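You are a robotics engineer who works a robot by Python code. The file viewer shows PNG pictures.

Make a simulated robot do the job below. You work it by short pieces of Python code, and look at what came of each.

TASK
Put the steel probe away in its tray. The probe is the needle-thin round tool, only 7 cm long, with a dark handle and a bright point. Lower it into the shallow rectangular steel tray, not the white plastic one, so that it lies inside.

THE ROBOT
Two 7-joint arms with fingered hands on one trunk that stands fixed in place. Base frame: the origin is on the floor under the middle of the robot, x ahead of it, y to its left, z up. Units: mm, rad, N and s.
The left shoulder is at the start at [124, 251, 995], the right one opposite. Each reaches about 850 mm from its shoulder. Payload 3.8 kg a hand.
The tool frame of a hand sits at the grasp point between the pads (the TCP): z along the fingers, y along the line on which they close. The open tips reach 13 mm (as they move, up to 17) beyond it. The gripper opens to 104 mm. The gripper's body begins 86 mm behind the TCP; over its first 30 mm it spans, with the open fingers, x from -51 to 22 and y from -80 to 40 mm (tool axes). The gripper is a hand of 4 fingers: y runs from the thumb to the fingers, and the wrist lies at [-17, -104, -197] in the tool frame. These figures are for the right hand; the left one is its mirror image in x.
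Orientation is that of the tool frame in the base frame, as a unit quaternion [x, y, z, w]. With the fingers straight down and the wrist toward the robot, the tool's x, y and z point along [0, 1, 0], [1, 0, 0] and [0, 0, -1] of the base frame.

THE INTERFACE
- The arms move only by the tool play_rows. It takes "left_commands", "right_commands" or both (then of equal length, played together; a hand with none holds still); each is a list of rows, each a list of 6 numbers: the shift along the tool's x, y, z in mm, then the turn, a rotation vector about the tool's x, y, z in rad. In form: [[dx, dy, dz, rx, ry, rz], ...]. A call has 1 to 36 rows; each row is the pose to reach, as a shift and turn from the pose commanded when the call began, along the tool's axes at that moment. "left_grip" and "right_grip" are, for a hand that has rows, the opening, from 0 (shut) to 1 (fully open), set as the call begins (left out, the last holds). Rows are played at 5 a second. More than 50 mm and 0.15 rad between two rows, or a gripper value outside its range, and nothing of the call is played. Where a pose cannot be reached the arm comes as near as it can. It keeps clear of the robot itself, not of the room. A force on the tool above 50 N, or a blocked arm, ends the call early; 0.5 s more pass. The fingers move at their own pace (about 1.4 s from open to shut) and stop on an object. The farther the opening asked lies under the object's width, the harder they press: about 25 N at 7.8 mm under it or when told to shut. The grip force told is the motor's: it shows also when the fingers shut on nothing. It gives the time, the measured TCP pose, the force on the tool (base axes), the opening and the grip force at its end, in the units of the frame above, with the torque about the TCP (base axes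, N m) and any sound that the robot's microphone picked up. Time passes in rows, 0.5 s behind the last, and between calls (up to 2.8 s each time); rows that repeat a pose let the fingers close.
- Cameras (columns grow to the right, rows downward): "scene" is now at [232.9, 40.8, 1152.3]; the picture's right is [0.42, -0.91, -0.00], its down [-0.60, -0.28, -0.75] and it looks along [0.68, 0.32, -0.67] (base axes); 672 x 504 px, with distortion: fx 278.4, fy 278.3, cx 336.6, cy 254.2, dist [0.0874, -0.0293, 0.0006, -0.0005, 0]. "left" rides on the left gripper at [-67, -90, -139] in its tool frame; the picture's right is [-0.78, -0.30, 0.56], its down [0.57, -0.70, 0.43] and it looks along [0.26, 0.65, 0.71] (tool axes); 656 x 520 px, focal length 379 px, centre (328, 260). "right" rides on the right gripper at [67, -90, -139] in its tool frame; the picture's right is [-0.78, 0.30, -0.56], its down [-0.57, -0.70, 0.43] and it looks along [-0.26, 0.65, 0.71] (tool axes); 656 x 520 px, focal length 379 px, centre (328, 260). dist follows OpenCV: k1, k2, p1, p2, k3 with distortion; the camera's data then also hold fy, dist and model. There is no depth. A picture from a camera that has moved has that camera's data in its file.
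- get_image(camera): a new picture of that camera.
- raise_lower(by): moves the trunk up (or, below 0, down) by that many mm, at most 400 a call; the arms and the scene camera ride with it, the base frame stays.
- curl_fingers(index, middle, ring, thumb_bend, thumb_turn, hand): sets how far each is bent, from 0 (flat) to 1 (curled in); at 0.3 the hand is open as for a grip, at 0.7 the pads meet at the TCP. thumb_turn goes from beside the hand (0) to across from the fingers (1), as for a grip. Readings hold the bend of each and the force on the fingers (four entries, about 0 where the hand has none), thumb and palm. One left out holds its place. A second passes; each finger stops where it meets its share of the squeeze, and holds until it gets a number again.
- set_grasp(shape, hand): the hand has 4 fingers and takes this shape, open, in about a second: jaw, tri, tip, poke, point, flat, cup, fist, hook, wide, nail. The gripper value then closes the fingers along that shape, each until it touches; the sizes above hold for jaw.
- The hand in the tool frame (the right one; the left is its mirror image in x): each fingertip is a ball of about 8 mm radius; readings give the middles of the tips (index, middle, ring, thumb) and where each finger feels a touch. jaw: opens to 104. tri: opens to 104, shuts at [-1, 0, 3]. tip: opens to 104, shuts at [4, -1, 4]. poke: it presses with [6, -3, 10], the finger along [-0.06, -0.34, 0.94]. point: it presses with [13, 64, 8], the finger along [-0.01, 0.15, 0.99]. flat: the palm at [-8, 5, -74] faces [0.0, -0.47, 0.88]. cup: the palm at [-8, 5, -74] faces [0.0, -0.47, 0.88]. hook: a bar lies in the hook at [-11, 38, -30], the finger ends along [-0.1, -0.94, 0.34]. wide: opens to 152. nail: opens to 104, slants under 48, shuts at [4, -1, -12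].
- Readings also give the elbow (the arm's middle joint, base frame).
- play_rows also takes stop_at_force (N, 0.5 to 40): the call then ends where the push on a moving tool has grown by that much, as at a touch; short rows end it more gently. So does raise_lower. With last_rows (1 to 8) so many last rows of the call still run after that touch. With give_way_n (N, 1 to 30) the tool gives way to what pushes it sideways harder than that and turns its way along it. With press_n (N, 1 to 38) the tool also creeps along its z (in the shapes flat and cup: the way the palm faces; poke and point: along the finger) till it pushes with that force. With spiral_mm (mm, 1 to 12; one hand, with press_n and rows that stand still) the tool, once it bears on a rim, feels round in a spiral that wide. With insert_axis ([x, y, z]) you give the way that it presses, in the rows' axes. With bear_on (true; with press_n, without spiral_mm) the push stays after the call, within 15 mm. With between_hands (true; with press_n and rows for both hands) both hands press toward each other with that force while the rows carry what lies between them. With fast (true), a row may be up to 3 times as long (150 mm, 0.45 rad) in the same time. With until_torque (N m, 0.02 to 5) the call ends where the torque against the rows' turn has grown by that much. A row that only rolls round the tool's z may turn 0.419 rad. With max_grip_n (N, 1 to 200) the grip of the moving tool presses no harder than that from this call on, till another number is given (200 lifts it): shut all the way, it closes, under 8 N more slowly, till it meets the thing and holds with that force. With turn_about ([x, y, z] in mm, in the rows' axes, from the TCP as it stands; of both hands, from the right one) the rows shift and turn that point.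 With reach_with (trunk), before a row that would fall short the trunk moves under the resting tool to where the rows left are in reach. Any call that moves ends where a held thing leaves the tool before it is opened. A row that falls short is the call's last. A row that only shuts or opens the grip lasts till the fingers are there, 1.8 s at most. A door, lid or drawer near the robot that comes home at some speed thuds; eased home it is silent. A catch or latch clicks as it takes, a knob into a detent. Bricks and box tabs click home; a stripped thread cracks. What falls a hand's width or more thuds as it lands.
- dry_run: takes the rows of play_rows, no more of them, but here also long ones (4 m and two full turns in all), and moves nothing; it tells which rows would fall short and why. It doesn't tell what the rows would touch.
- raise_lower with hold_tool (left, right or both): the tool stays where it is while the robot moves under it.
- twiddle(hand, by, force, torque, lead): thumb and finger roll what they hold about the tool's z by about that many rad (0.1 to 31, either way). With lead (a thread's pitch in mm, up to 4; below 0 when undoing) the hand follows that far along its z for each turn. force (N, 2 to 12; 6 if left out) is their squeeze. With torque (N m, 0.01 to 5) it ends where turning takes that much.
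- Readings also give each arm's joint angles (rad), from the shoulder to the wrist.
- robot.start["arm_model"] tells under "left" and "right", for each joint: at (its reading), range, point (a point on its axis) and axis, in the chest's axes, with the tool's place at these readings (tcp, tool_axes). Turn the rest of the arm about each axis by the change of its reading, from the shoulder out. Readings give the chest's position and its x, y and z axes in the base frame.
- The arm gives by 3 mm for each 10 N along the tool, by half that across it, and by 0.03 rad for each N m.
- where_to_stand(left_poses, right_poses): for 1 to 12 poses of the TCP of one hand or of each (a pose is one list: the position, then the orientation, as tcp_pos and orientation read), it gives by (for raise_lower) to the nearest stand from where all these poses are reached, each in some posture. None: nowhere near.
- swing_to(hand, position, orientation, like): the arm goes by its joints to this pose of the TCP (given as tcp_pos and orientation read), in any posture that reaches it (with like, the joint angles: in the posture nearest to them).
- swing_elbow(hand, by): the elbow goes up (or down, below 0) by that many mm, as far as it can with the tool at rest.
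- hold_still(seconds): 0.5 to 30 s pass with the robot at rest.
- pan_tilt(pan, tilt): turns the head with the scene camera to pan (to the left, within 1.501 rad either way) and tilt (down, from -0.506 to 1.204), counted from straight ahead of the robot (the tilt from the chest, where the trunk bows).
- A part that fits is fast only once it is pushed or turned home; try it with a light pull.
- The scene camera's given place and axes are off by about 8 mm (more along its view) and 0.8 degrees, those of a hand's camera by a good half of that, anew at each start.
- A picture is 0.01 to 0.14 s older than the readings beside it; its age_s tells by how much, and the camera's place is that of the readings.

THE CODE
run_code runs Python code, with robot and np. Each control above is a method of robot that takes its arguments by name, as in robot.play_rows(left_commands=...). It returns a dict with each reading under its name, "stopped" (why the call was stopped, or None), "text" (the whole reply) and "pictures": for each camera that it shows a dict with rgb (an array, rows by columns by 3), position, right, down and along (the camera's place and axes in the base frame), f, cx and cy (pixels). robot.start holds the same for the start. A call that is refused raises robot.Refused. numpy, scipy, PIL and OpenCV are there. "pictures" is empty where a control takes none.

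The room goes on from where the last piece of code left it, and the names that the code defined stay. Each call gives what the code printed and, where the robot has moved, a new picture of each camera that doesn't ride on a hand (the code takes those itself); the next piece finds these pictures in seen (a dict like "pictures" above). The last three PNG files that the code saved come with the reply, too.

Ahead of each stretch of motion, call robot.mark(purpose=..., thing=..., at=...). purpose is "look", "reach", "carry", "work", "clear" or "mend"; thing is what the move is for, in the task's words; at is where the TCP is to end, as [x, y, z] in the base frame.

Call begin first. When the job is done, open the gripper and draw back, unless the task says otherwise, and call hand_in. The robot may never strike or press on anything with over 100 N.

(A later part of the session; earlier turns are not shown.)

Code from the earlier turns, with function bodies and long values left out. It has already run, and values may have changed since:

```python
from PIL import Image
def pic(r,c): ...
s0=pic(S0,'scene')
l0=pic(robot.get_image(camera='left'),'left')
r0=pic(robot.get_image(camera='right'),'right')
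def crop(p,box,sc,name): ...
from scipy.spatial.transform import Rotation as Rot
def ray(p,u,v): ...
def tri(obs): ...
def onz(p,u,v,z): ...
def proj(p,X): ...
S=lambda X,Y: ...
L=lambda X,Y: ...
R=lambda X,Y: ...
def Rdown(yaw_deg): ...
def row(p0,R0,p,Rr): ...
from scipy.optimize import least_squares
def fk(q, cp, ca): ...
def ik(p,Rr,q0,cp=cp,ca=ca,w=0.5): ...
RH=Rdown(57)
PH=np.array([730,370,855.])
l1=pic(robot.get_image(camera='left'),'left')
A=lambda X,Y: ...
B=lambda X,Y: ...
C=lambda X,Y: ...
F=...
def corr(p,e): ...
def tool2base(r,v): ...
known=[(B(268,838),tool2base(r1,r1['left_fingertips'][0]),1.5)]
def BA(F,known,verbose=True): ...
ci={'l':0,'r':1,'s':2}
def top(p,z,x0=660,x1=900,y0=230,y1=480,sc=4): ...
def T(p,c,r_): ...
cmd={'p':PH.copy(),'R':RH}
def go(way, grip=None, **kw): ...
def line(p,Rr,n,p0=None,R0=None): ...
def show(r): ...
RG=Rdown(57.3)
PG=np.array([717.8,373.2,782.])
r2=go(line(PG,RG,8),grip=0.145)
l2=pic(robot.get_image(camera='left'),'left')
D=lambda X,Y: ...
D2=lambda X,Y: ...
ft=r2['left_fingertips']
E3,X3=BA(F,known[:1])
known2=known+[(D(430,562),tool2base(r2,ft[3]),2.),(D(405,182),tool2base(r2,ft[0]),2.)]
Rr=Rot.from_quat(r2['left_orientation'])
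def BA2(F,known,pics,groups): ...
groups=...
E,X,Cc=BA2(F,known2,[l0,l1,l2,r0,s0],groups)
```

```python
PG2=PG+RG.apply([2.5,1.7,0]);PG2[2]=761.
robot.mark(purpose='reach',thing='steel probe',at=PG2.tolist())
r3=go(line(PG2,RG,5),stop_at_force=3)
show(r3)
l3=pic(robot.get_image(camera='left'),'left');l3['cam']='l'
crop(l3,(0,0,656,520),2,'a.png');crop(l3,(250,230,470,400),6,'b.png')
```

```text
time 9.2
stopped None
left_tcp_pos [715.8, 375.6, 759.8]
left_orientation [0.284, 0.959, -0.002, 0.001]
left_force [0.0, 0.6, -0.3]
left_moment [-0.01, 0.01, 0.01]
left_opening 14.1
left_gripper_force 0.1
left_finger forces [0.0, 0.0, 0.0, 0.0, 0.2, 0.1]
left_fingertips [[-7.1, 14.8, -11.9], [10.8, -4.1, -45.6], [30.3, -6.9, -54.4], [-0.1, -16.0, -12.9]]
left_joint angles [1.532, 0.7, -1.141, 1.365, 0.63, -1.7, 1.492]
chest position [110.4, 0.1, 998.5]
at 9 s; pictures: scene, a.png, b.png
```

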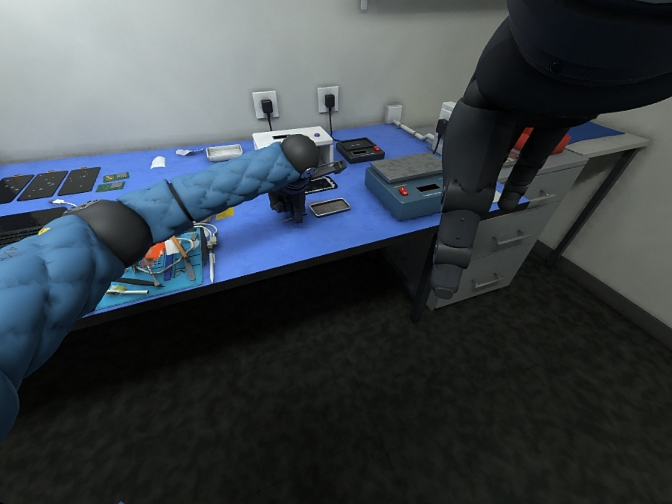

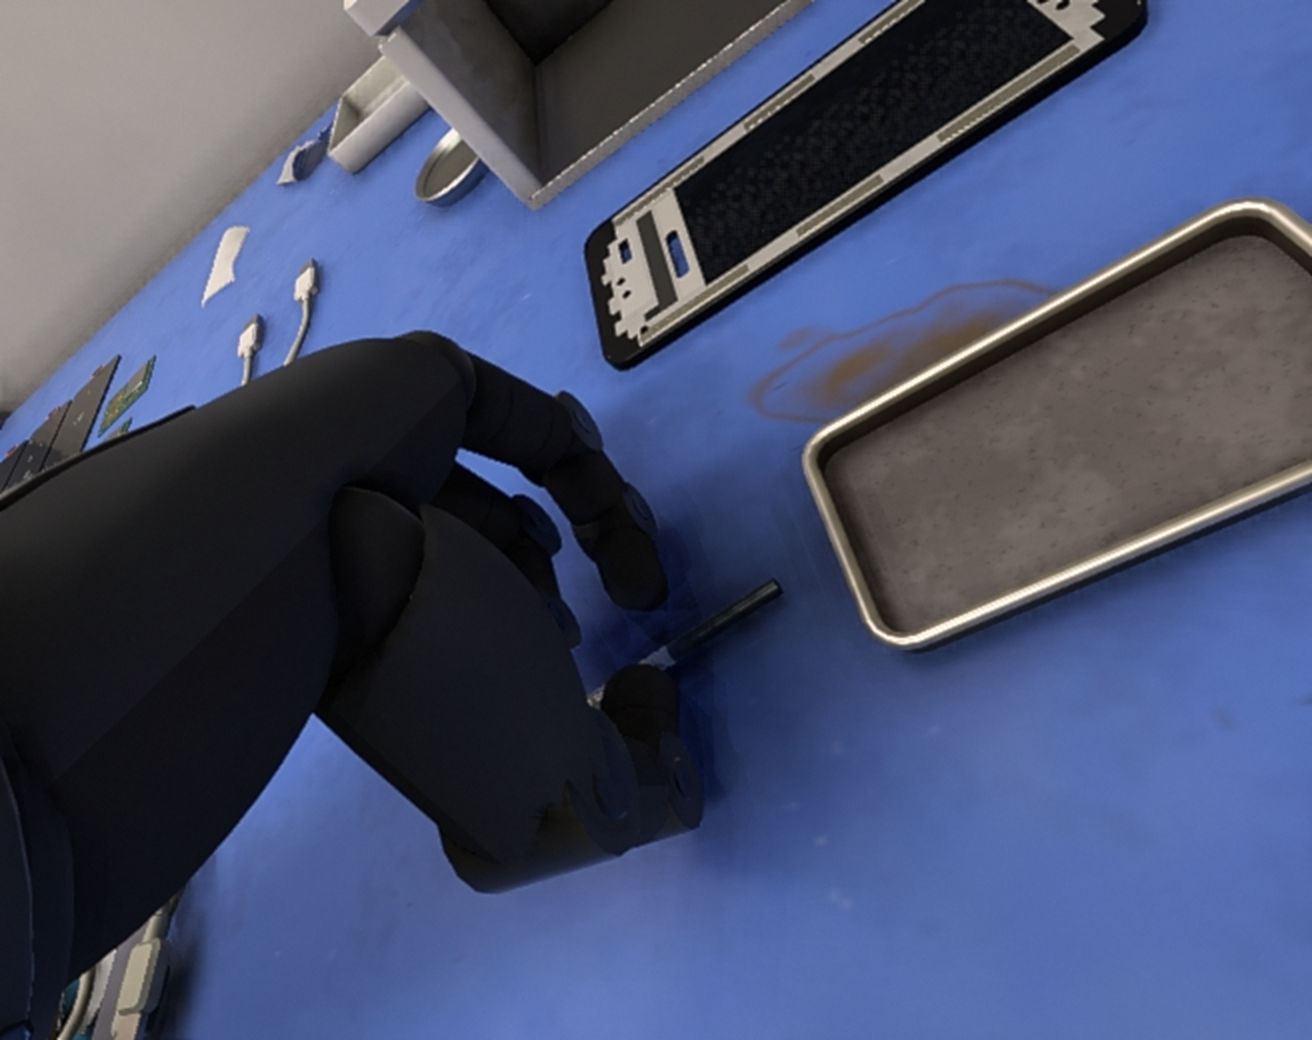

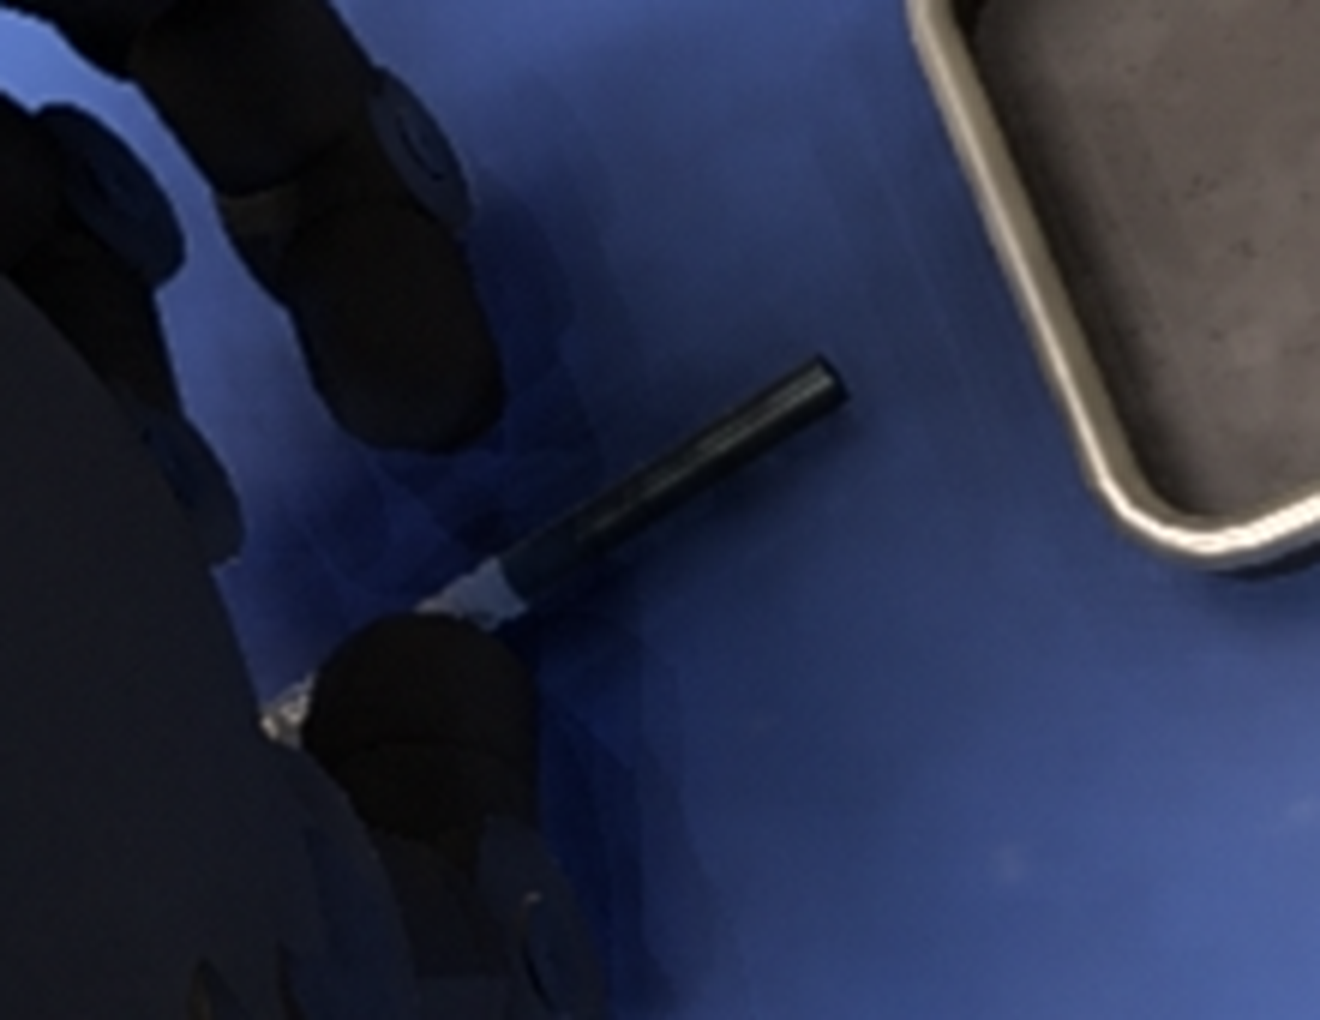

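```python
G=lambda X,Y:(l3,250+X/6,230+Y/6)
G2=lambda X,Y:(l3,X/2,Y/2)
F['butt'].append(G(833,375));F['junction'].append(G(513,583))
F['w2'].append(G(1007,862));F['w3'].append(G2(820,841))
F['p1'].append(G2(674,190));F['p2'].append(G2(707,287));F['p3'].append(G2(1072,40))
F['slot'].append(G2(677,254));F['slot2'].append(G2(626,251));F['box'].append(G2(535,211))
known3=[(known[0][0],known[0][1],2.5),(D(430,562),tool2base(r2,[-0.5,-16.3,-13.3]),3.),(D(405,182),tool2base(r2,[-7.8,13.3,-12.3]),3.)]
E,X,Cc=BA2(F,known3,[l0,l1,l2,l3,r0,s0],groups)
R3=Rot.from_quat(r3['left_orientation'])
print([ (n,R3.inv().apply(X[n]-r3['left_tcp_pos']).round(1)) for n in ('butt','junction','tip')])
for z in (757,760,763): print(z,R3.inv().apply(onz(Cc[id(l3)],*G(513,583)[1:],z)-r3['left_tcp_pos']))
```

```text
cost 40.30650888080504 129
[[ 0.56  1.05 -6.06]
 [-2.07 -2.13 -4.11]
 [-0.67 -3.49 -1.56]] [[ 0.11 -0.12 -0.29]
 [ 0.32 -0.38  0.  ]
 [-0.04  0.75  0.19]]
[[ 0.09  0.15 -0.18  0.42  0.27  0.34]
 [-0.35  1.33  0.71 -1.29 -0.41  0.59]
 [ 0.97 -0.63 -0.58  0.53  0.27 -0.94]
 [-0.59 -0.58 -0.16  0.31 -0.3  -0.42]
 [-0.18 -0.19 -0.17  0.39 -0.45  0.  ]
 [-0.02 -0.1  -0.02 -0.02  0.26  0.08]]
butt [744.13 352.3  762.96] [0.78 1.52 1.91]
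junction [719.36 368.79 763.36] [0.76 1.53 1.89]
tip [682.35 391.78 765.11] [2.71 2.23 3.29]
speck [793.2  381.42 760.61] [0.99 1.69 1.92]
p1 [855.37 465.45 763.48] [1.09 1.82 2.13]
p2 [818.96 424.74 763.3 ] [0.93 1.74 2.13]
p3 [899.69 353.55 763.02] [1.29 1.73 2.15]
p4 [936.2  394.11 763.14] [1.43 1.79 2.15]
slot [829.47 445.58 763.2 ] [0.98 1.74 2.09]
slot2 [829.22 470.86 763.64] [0.99 1.75 2.08]
box [849.55 549.19 760.59] [1.33 2.04 1.92]
tFL [775.73 358.62 767.58] [1.13 1.75 2.3 ]
tNL [742.79 321.44 767.53] [1.04 1.66 2.3 ]
tFR [843.67 298.12 767.59] [1.39 1.73 2.33]
tNR [810.82 261.   767.58] [2.46 1.96 2.34]
w2 [719.9  324.45 760.62] [0.81 1.52 1.9 ]
w3 [703.55 318.85 760.55] [0.83 1.51 1.89]
w4 [719.52 444.13 760.57] [0.79 1.59 1.88]
w5 [747.09 433.76 760.5 ] [0.82 1.57 1.9 ]
[('butt', array([-36.5,  -4.1,  -3. ])), ('junction', array([-6.7, -3.8, -3.5])), ('tip', array([36.9, -4.7, -5.4]))]
757 [-3.89  0.14  2.81]
760 [-5.22 -1.82 -0.18]
763 [-6.55 -3.78 -3.17]
at 9 s; pictures: none, as the robot has not moved
```

```python
robot.mark(purpose='reach',thing='steel probe',at=[float(PG2[0]),float(PG2[1]),754.])
r4=robot.play_rows(left_commands=[[0,0,0,0,0,0]]*4,press_n=3)
print(r4['text'][:1100])
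l4=pic(robot.get_image(camera='left'),'left');l4['cam']='l'
crop(l4,(250,230,470,400),6,'b.png')
```

```text
time: 10.3
left_tcp_pos: [716.2, 375.8, 755.9]
left_orientation: [0.284, 0.959, -0.002, 0.002]
left_force: [-0.2, -0.5, 1.9]
left_mean force: [0.08, 0.02, 0.16]
left_moment: [0.03, -0.04, 0.0]
left_opening: 14.2
left_gripper_force: 0.1
left_shape: nail
left_bend: [0.73, 0.93, 0.95, 0.5, 1.0]
left_finger forces: [0.5, 0.0, 0.0, 0.0, 0.1, 0.0]
left_fingertips: [[-9.0, 14.8, -12.0], [10.8, -4.1, -45.6], [30.3, -6.9, -54.4], [-0.1, -16.0, -12.9]]
left_touch: [[-6.9, 16.0, -4.4], -, -, -]
left_joint angles: [1.525, 0.698, -1.141, 1.363, 0.627, -1.693, 1.494]
left_elbow: [377.2, 437.6, 920.7]
right_tcp_pos: [430.7, 27.1, 1026.0]
right_orientation: [0.707, 0.707, -0.002, 0.001]
right_force: [-0.1, 0.2, -0.3]
right_mean force: [-0.06, 0.08, -0.11]
right_moment: [-0.01, -0.01, 0.01]
right_opening: 103.5
right_gripper_force: 0.0
right_shape: jaw
right_bend: [0.3, 0.3, 0.3, 0.3, 0.98]
right_finger forces: [0.0, 0.1, 0.0, 0.1, 0.0, 0.0]
right_fingertips: [[12.4, 59.5, 4.0], [-11.1, 60.0, 3.7], [-34.9, 59.8, 0.3], [-0.2, -60.4, 1.0]]
right_joint angles: [2.279, 0.115, -1.152, 1.941, -1.648, 2.012
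at 10 s; pictures: scene, b.png
```

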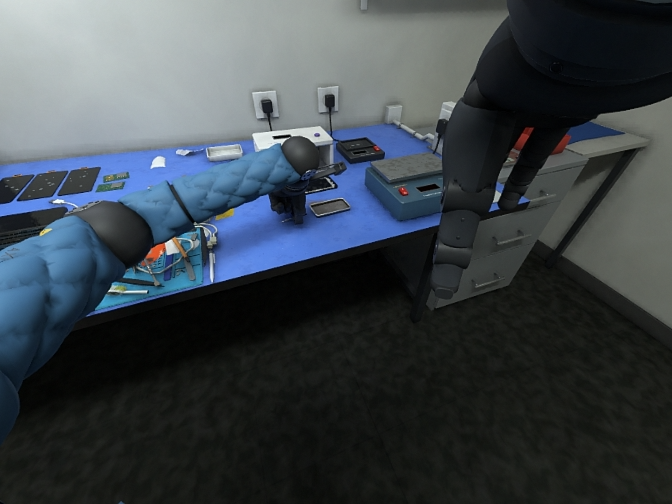

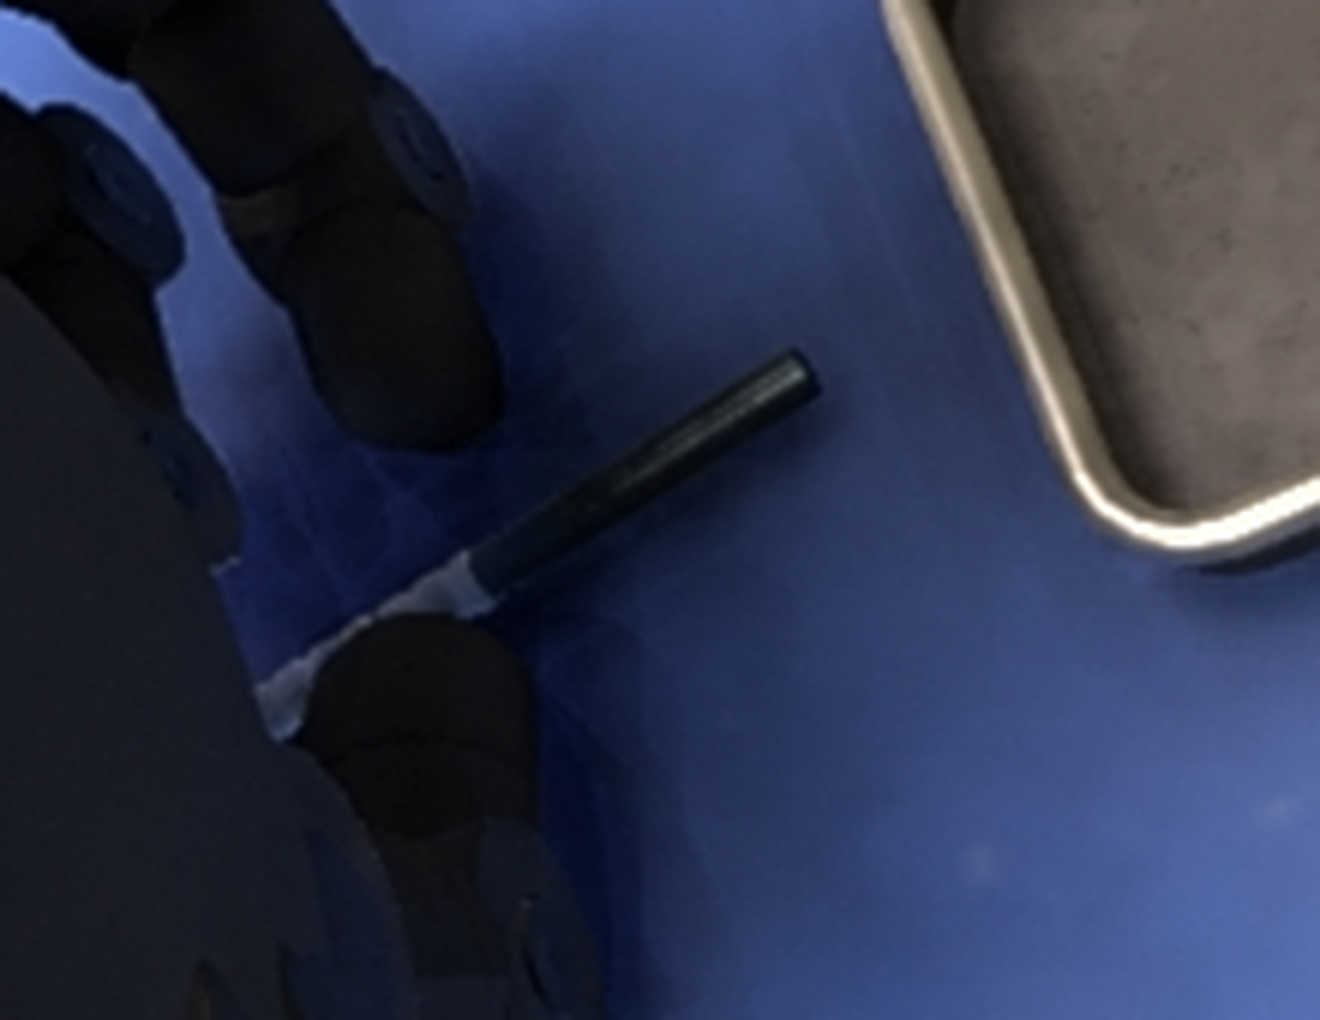

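```python
r5=robot.play_rows(left_commands=[[0,0,0,0,0,0]]*3,press_n=3)
show(r5);print(r5.get('left_touch'))
ff=r5['left_finger forces']
if ff[0]>0.3 and max(ff[3:5])>0.3:
    r6=robot.play_rows(left_commands=[[0,0,0,0,0,0]]*5,left_grip=0,max_grip_n=5,press_n=3)
    show(r6);print(r6.get('left_touch'))
l5=pic(robot.get_image(camera='left'),'left');l5['cam']='l'
crop(l5,(250,230,470,400),6,'b.png')
```

```text
time 11.0
stopped None
left_tcp_pos [716.4, 376.1, 755.6]
left_orientation [0.284, 0.959, -0.002, 0.002]
left_force [-1.5, -0.7, 4.4]
left_moment [-0.03, -0.05, -0.01]
left_opening 14.3
left_gripper_force 0.2
left_finger forces [1.2, 0.0, 0.0, 0.0, 2.0, 0.1]
left_fingertips [[-8.6, 13.7, -12.0], [10.8, -4.1, -45.6], [30.3, -6.9, -54.4], [-0.1, -16.0, -12.9]]
left_joint angles [1.524, 0.698, -1.141, 1.36, 0.625, -1.689, 1.494]
chest position [108.9, 1.9, 999.0]
[[-7.5, 13.2, -3.7], None, None, [-6.7, -10.8, -3.6]]
time 12.5
stopped None
left_tcp_pos [716.6, 376.1, 756.2]
left_orientation [0.284, 0.959, -0.002, 0.002]
left_force [-0.6, 0.1, 2.6]
left_moment [-0.03, -0.07, -0.01]
left_opening 0.4
left_gripper_force 5.2
left_finger forces [5.5, 0.0, 0.0, 0.0, 4.3, 0.0]
left_fingertips [[-7.5, 5.0, -12.4], [10.8, -3.6, -49.9], [30.2, -7.7, -58.2], [0.2, -9.0, -13.3]]
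left_joint angles [1.524, 0.698, -1.141, 1.36, 0.625, -1.691, 1.494]
chest position [109.1, 2.0, 998.9]
[[-5.4, 1.9, -5.5], None, None, [-2.4, -3.6, -7.3]]
at 13 s; pictures: scene, b.png
```

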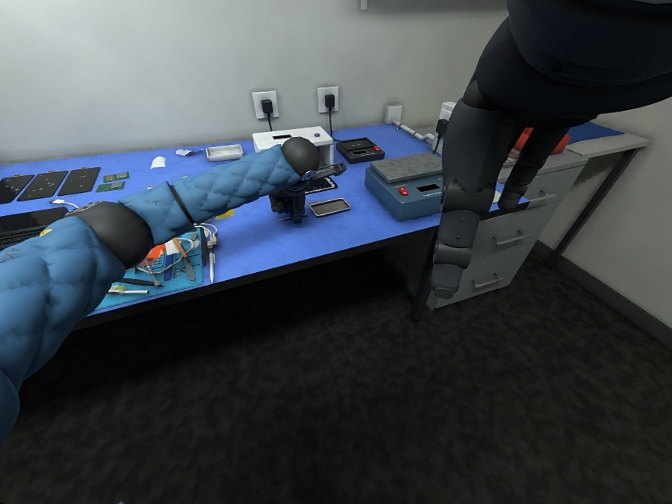

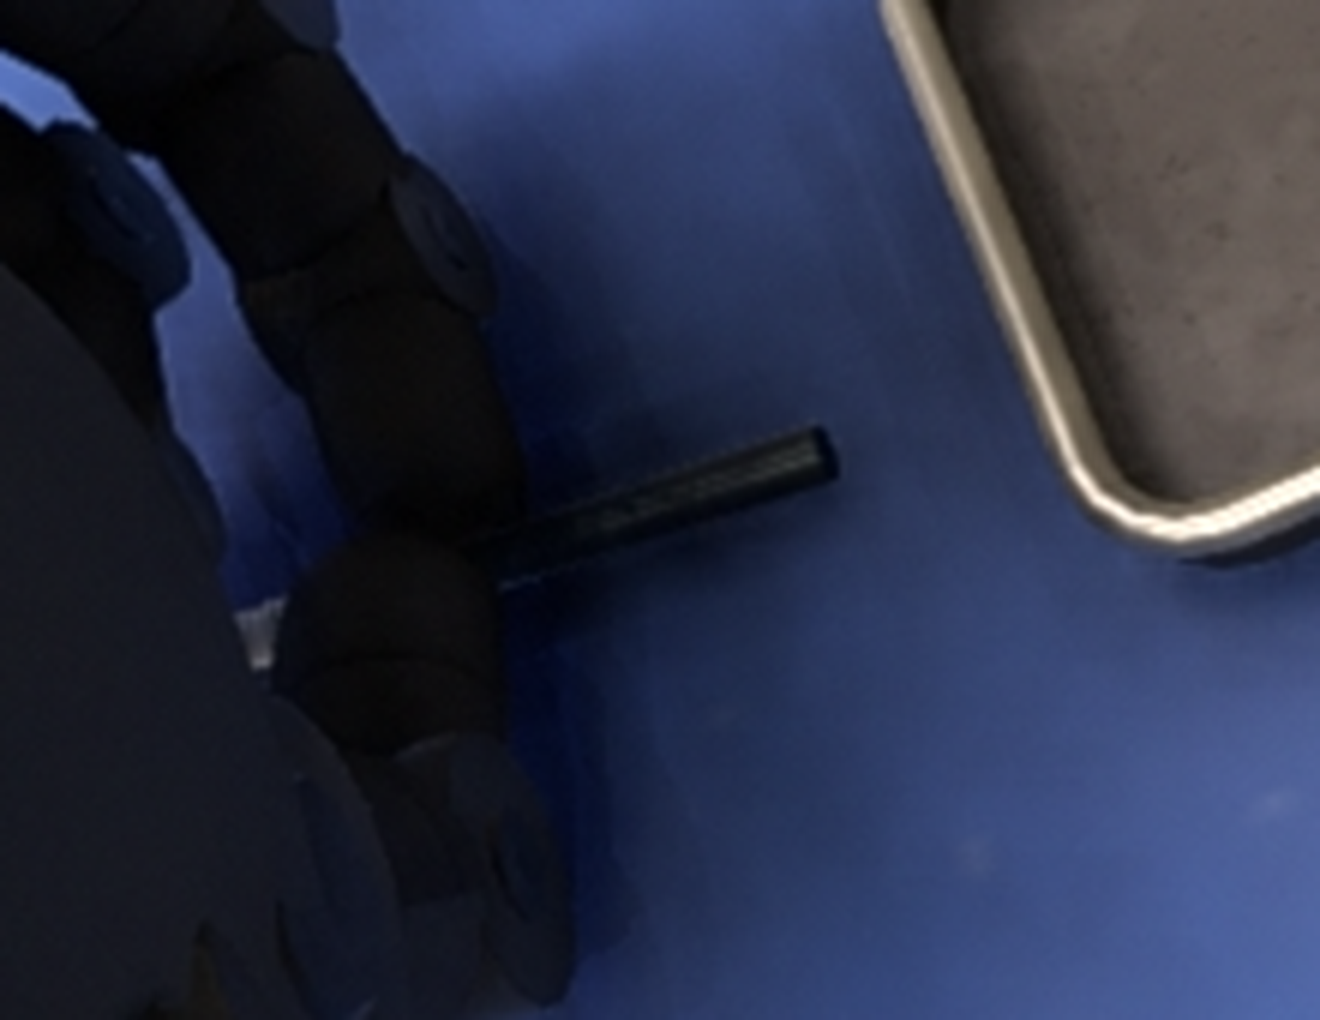

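```python
robot.mark(purpose='carry',thing='steel probe',at=[716.6,376.1,784.])
r7=robot.play_rows(left_commands=[[0,0,-z,0,0,0] for z in (5,13,21,28)])
show(r7);print(r7.get('left_touch'))
l6=pic(robot.get_image(camera='left'),'left');l6['cam']='l'
s6=pic(robot.get_image(camera='scene'),'scene');s6['cam']='s'
r6c=pic(robot.get_image(camera='right'),'right');r6c['cam']='r'
crop(l6,(0,0,656,520),2,'a.png');crop(l6,(250,230,470,400),6,'b.png');crop(r6c,(0,0,200,110),6,'c.png')
```

```text
time 13.8
stopped None
left_tcp_pos [716.5, 375.1, 781.3]
left_orientation [0.284, 0.959, -0.003, 0.001]
left_force [0.4, 0.3, -1.0]
left_moment [0.03, 0.03, 0.0]
left_opening 0.0
left_gripper_force 4.9
left_finger forces [3.3, 0.0, 0.0, 0.1, 3.7, 0.0]
left_fingertips [[-7.5, 5.0, -12.4], [10.9, -2.1, -55.0], [30.1, -4.6, -61.8], [-0.9, -9.5, -13.9]]
left_joint angles [1.564, 0.695, -1.121, 1.365, 0.637, -1.738, 1.464]
chest position [109.4, 2.1, 998.9]
[[-2.8, 0.1, -6.0], None, None, [-2.3, -3.6, -7.7]]
at 14 s; pictures: scene, a.png, b.png, c.png
```

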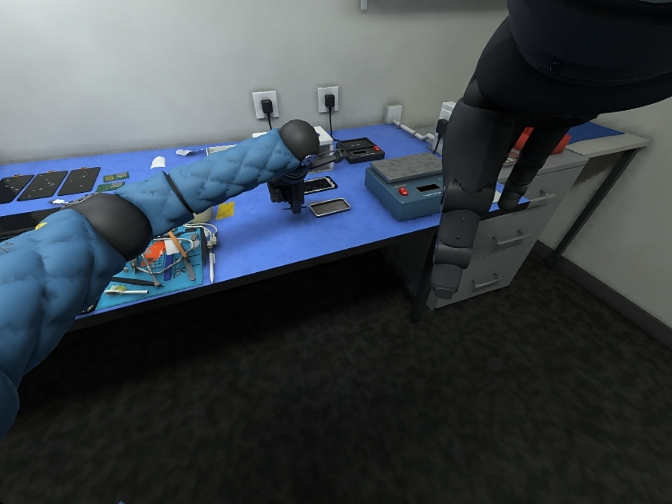

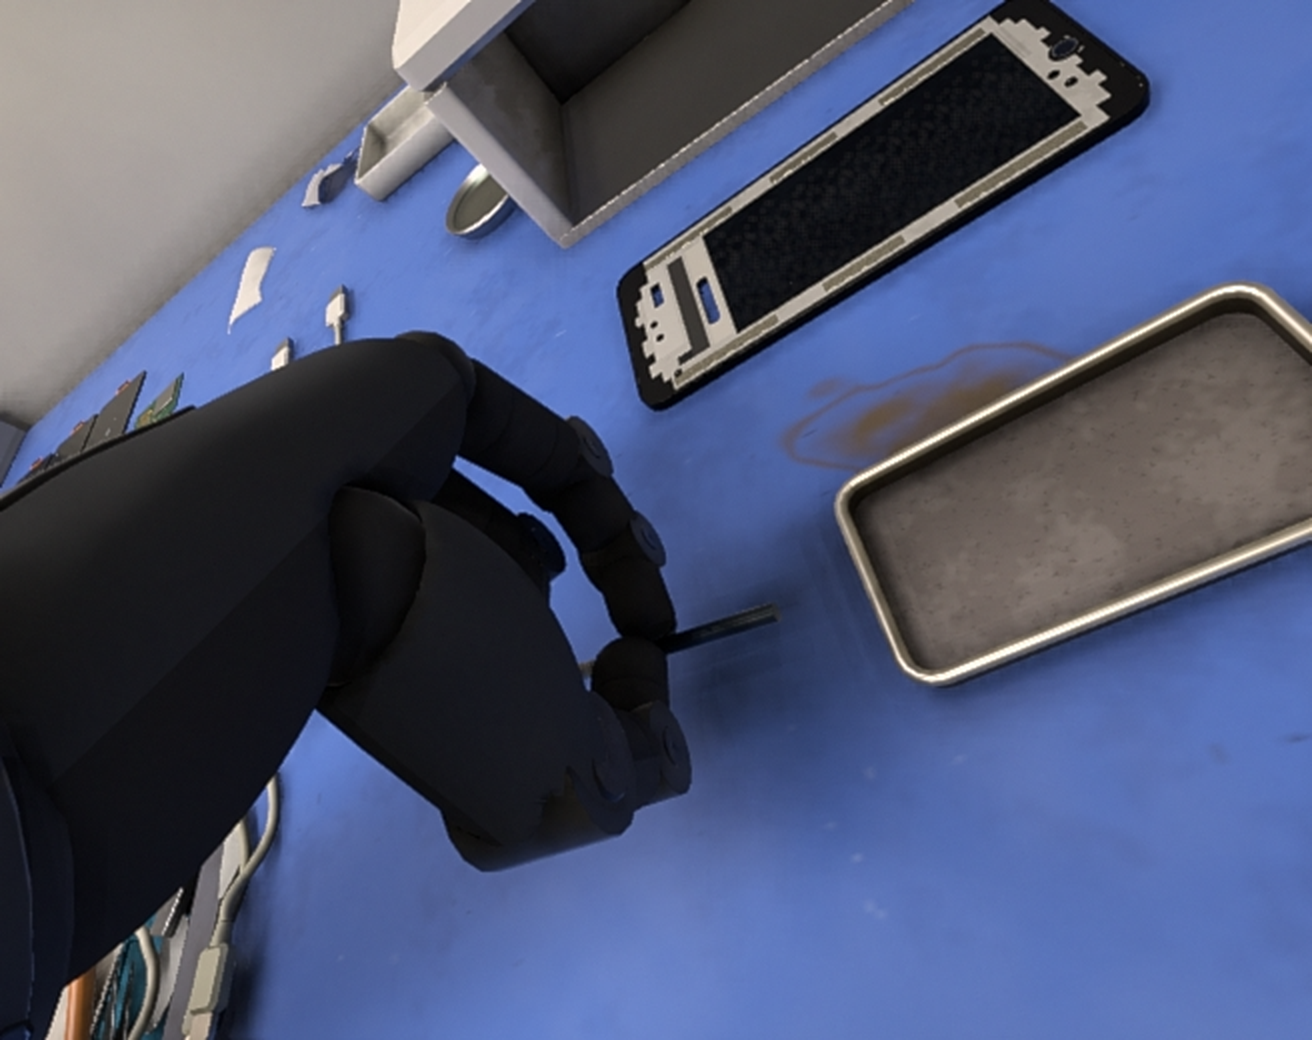

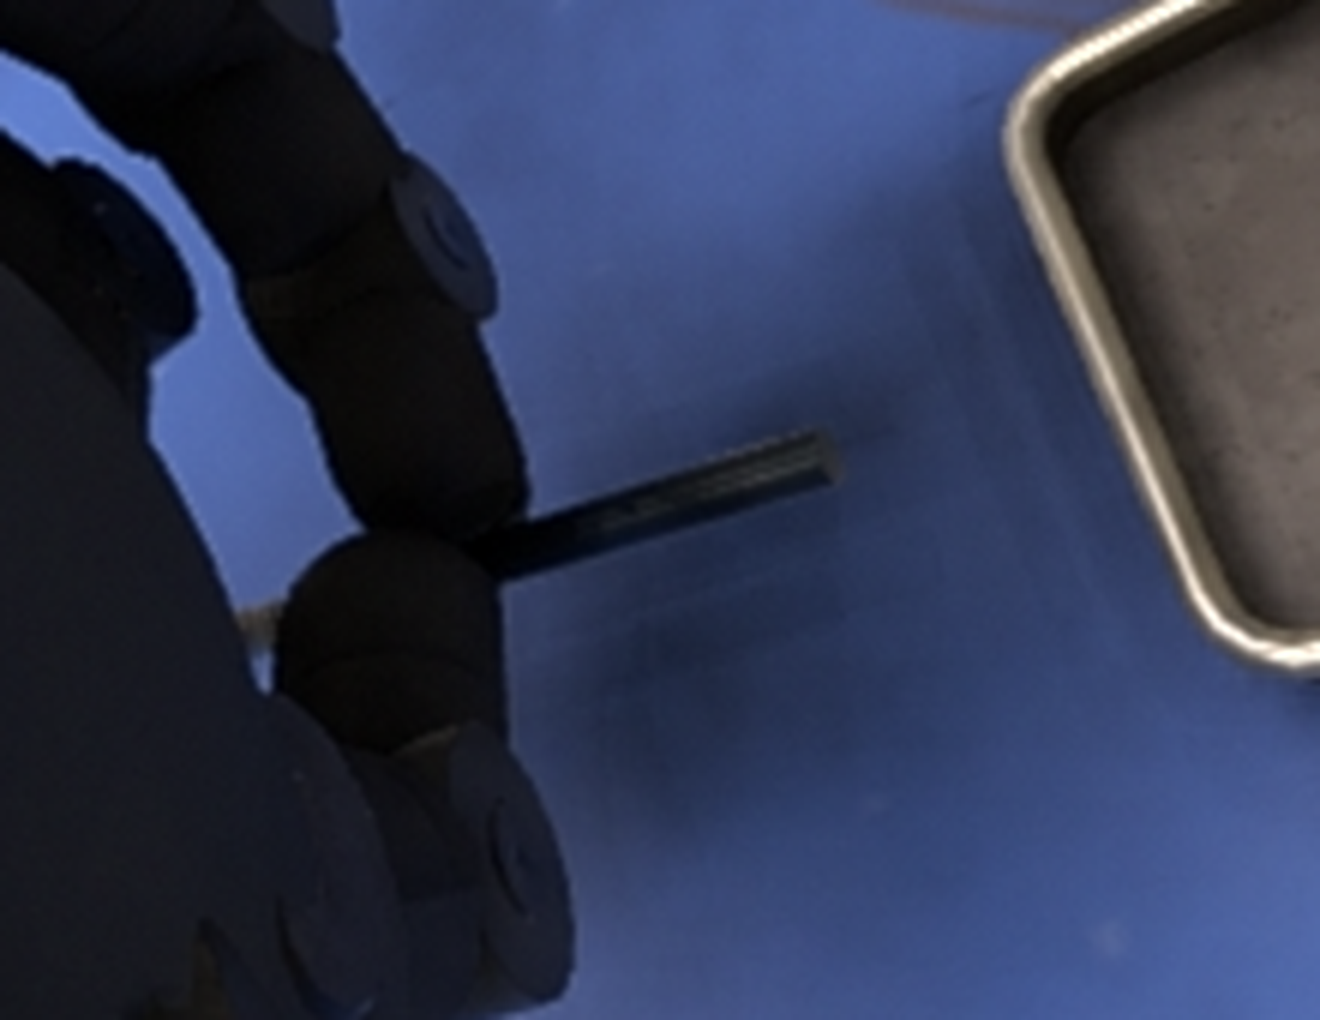

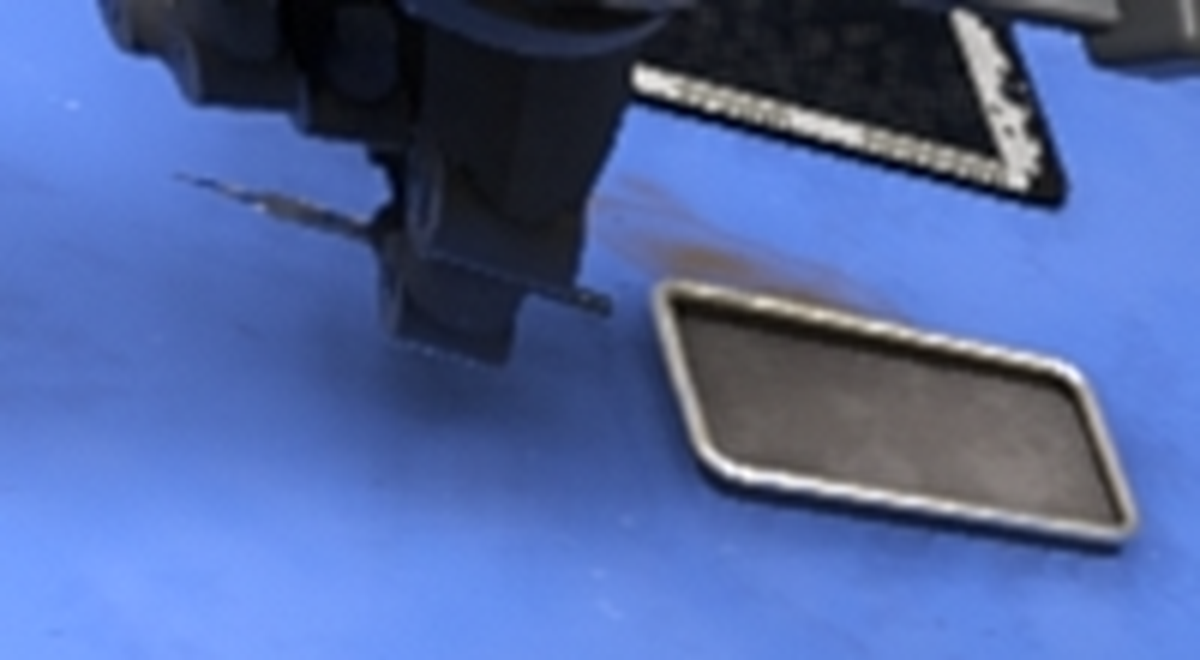

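```python
l6c=corr(l6,E[0]);r6k=corr(r6c,E[1]);s6c=corr(s6,E[2])
P7=np.array(r7['left_tcp_pos']);R7=Rot.from_quat(r7['left_orientation'])
tl=lambda Xp:R7.inv().apply(Xp-P7)
Xb,e=tri([(l6c,250+825/6,230+457/6),(r6k,610/6,305/6)]);print('butt',Xb,e,tl(Xb))
for z in (786,788,790):
    t=onz(r6k,175/6,176/6,z);print(z,'tip',t,tl(t),np.linalg.norm(t-Xb),'shaft',tl(onz(l6c,250+258/6,230+628/6,z)),'butt',tl(onz(l6c,250+825/6,230+457/6,z)))
Xk,e=tri([(l6c,250+555/6,230+998/6),(r6k,505/6,362/6)]);print('knuckle',Xk,e,tl(Xk))
# tray rim lines from the l1 picture (rim at z 767.5)
c1=Cc[id(l1)]
def rim(pp): return np.array([onz(c1,*A(*q)[1:],767.5)[:2] for q in pp])
sides={'far':rim([(500,295),(950,97)]),'near':rim([(650,637),(1230,432)]),'left':rim([(445,410),(520,590)]),'right':rim([(1100,132),(1250,315)])}
def isect(a,b):
    s=np.linalg.solve(np.c_[a[1]-a[0],b[0]-b[1]],b[0]-a[0]);return a[0]+s[0]*(a[1]-a[0])
cs=np.array([isect(sides[a],sides[b]) for a,b in (('far','left'),('near','left'),('near','right'),('far','right'))])
print(cs,cs.mean(0),[np.linalg.norm(cs[i]-cs[i-1]) for i in range(4)])
dd=(cs[3]-cs[0]+cs[2]-cs[1]);print('tray axis',np.degrees(np.arctan2(dd[1],dd[0])))
crop(s6,(260,160,370,240),10,'a.png')
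```

```text
butt [740.4  346.6  787.55] [0.06731628437036745, 0.06731628437029777] [-35.59 -10.92  -6.06]
786 tip [697.18 402.56 786.  ] [31.14 12.49 -4.88] 70.72248540861428 shaft [13.99  5.78 -4.78] butt [-35.16  -9.9   -4.52]
788 tip [695.31 400.98 788.  ] [31.84 10.14 -6.87] 70.64153930229084 shaft [12.79  4.33 -6.77] butt [-35.66 -11.12  -6.51]
790 tip [693.44 399.4  790.  ] [32.54  7.78 -8.86] 70.70182432203953 shaft [11.58  2.89 -8.76] butt [-36.16 -12.34  -8.51]
knuckle [700.45 339.76 796.3 ] [0.1826834004254477, 0.18268340042555195] [ -5.84 -38.46 -14.78]
[[775.42 362.26]
 [739.36 320.97]
 [811.18 259.01]
 [846.41 299.76]] [793.09 310.5 ] [np.float64(94.57846121660874), np.float64(54.816828839099756), np.float64(94.84491809205412), np.float64(53.86911270056404)]
tray axis -41.07028093325349
at 14 s; pictures: a.png
```

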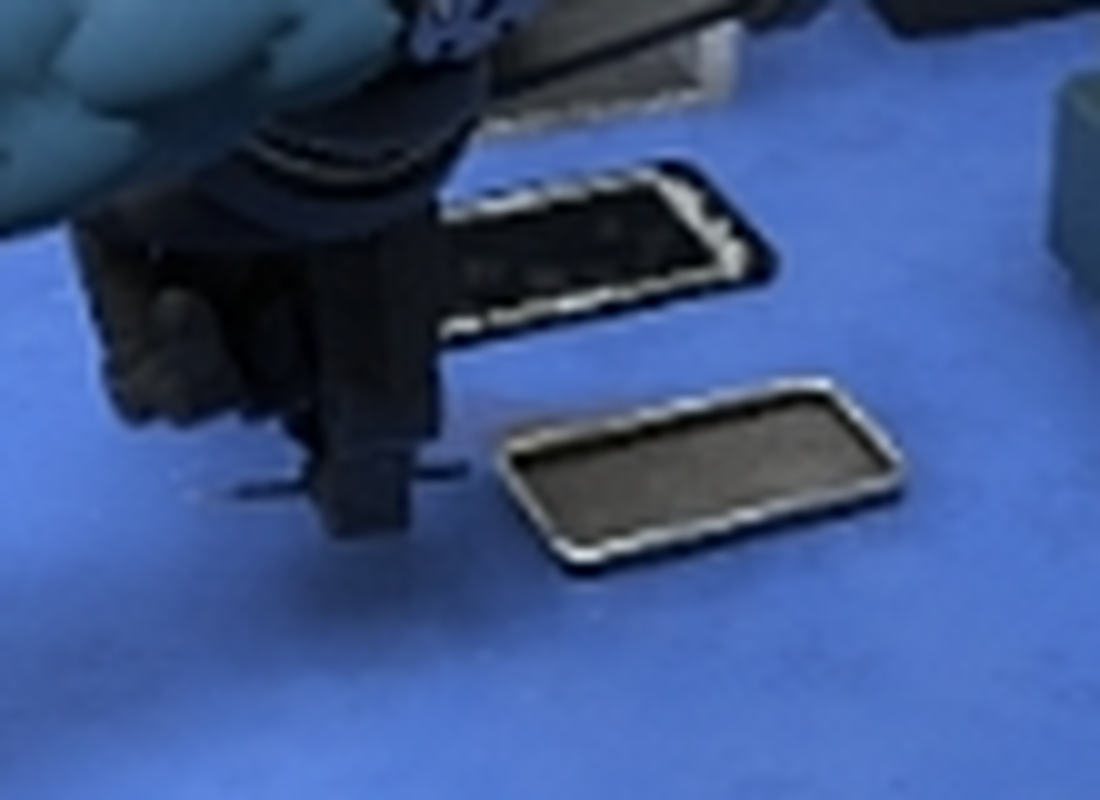

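```python
def onx(p,u,v,x):
    o,d=ray(p,u,v);o=tl(o);d=R7.inv().apply(d);return o+d*(x-o[0])/d[0]
for n,(a,b),xs in [('index DIP',(447,238),(-14,-17,-20)),('thumb IP',(520,850),(-6,-9,-12)),('thumb IP lower edge',(573,930),(-6,-9,-12)),('thumb under',(503,700),(-3,-6,-9)),('index DIP edge',(497,300),(-14,-17,-20)),('index nail',(527,490),(-8,-11,-14))]:
    print(n,[onx(l6c,250+a/6,230+b/6,x).round(1) for x in xs])
for (a,b),(c,d_) in [((505,362),(408,535)),((385,335),(330,540))]:
    Xk,e=tri([(r6k,a/6,b/6),(s6c,260+c/10,160+d_/10)]);print(tl(Xk),e)
im=Image.fromarray(np.clip((l6['rgb']/255.)**0.5*255,0,255).astype('u1')).crop((230,190,400,450));im.resize((850,1300),Image.LANCZOS).save('a.png')
```

```text
index DIP [array([-14. ,  28.8,  -4.2]), array([-17. ,  22.2, -11.6]), array([-20. ,  15.6, -19.1])]
thumb IP [array([ -6. , -27.6, -12.7]), array([ -9. , -30.7, -18.8]), array([-12. , -33.9, -24.9])]
thumb IP lower edge [array([ -6. , -32.7,  -9. ]), array([ -9. , -35.6, -15.3]), array([-12. , -38.5, -21.6])]
thumb under [array([ -3. , -10.1,  -1. ]), array([ -6. , -13.9,  -7.4]), array([ -9. , -17.7, -13.7])]
index DIP edge [array([-14. ,  24.5,   1.3]), array([-17. ,  18.1,  -6.5]), array([-20. ,  11.7, -14.2])]
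index nail [array([-8. , 10.1,  6.6]), array([-11. ,   5. ,  -0.6]), array([-14. ,  -0.1,  -7.9])]
[-11.75 -22.68  -0.64] [0.6402273698981673, 0.6402273698980868]
[ 11.94 -30.83 -12.14] [0.20695277914735108, 0.20695277914712853]
at 14 s; pictures: a.png
```

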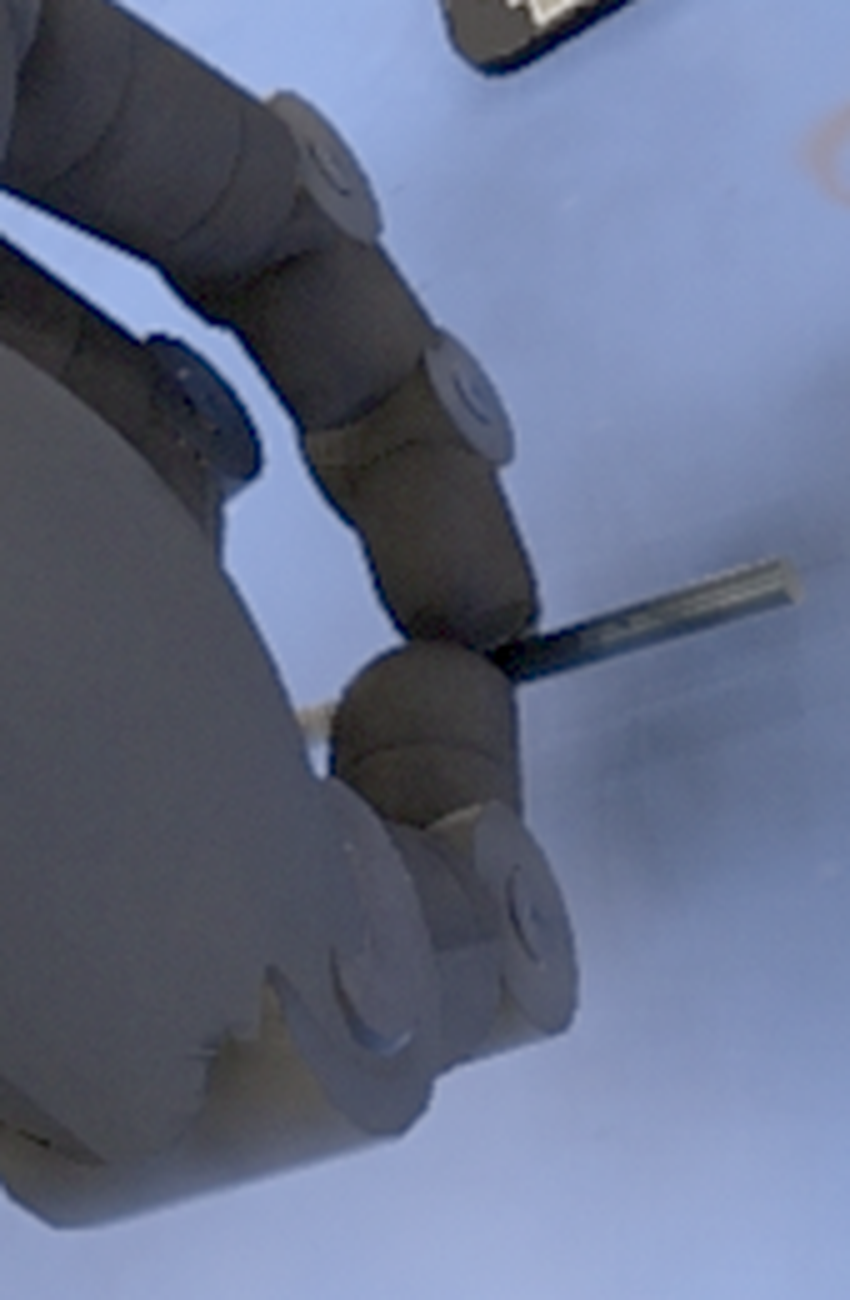

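```python
ax=np.array([np.cos(np.radians(17.3)),np.sin(np.radians(17.3)),0])
RT=Rdown(65.5)*Rot.from_rotvec(np.radians(4)*ax)
pc=np.array([-1.8,-0.4,-6.4])
tc=np.r_[cs.mean(0),0]+1.5*np.array([np.cos(np.radians(49)),np.sin(np.radians(49)),0])
PT=tc+[0,0,776.]-RT.apply(pc)
cmd['p']=P7.copy();cmd['R']=RG
way=line(PT,RT,9)
way=[(np.array([p[0],p[1],P7[2]+(PT[2]-P7[2])*((i+1)/9)**4+3*np.sin(np.pi*(i+1)/9)]),Rq) for i,(p,Rq) in enumerate(way)]
dr=robot.dry_run(left_commands=[row(cmd['p'],cmd['R'],p,q) for p,q in way+[(PT-[0,0,12],RT),(PT+[-30,0,90],RT)]])['text']
print(PT,dr)
if 'every row is in reach' in dr:
    robot.mark(purpose='carry',thing='steel probe',at=PT.tolist())
    r8=go(way);show(r8)
    l8=pic(robot.get_image(camera='left'),'left');r8c=pic(robot.get_image(camera='right'),'right')
    crop(l8,(0,0,656,520),2,'a.png');crop(r8c,(60,10,230,110),7,'c.png')
```

```text
[792.31 312.41 769.63] every row is in reach
left fingertips at the last pose, as now bent (base frame): [[772.0, 315.0, 872.0], [754.0, 319.0, 917.0], [736.0, 324.0, 923.0], [760.0, 305.0, 875.0]]
time 16.6
stopped None
left_tcp_pos [792.5, 314.1, 769.7]
left_orientation [0.212, 0.977, -0.03, -0.016]
left_force [0.7, -0.1, 0.2]
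left_moment [0.0, -0.02, -0.02]
left_opening 0.0
left_gripper_force 5.1
left_finger forces [3.6, 0.1, 0.1, 0.0, 4.0, 0.0]
left_fingertips [[-7.5, 5.0, -12.4], [10.9, -2.1, -55.0], [30.1, -4.6, -61.8], [0.6, -9.9, -13.5]]
left_joint angles [1.717, 0.213, -1.134, 0.543, 0.574, -1.58, 1.391]
chest position [111.2, 0.8, 998.4]
at 17 s; pictures: scene, a.png, c.png
```

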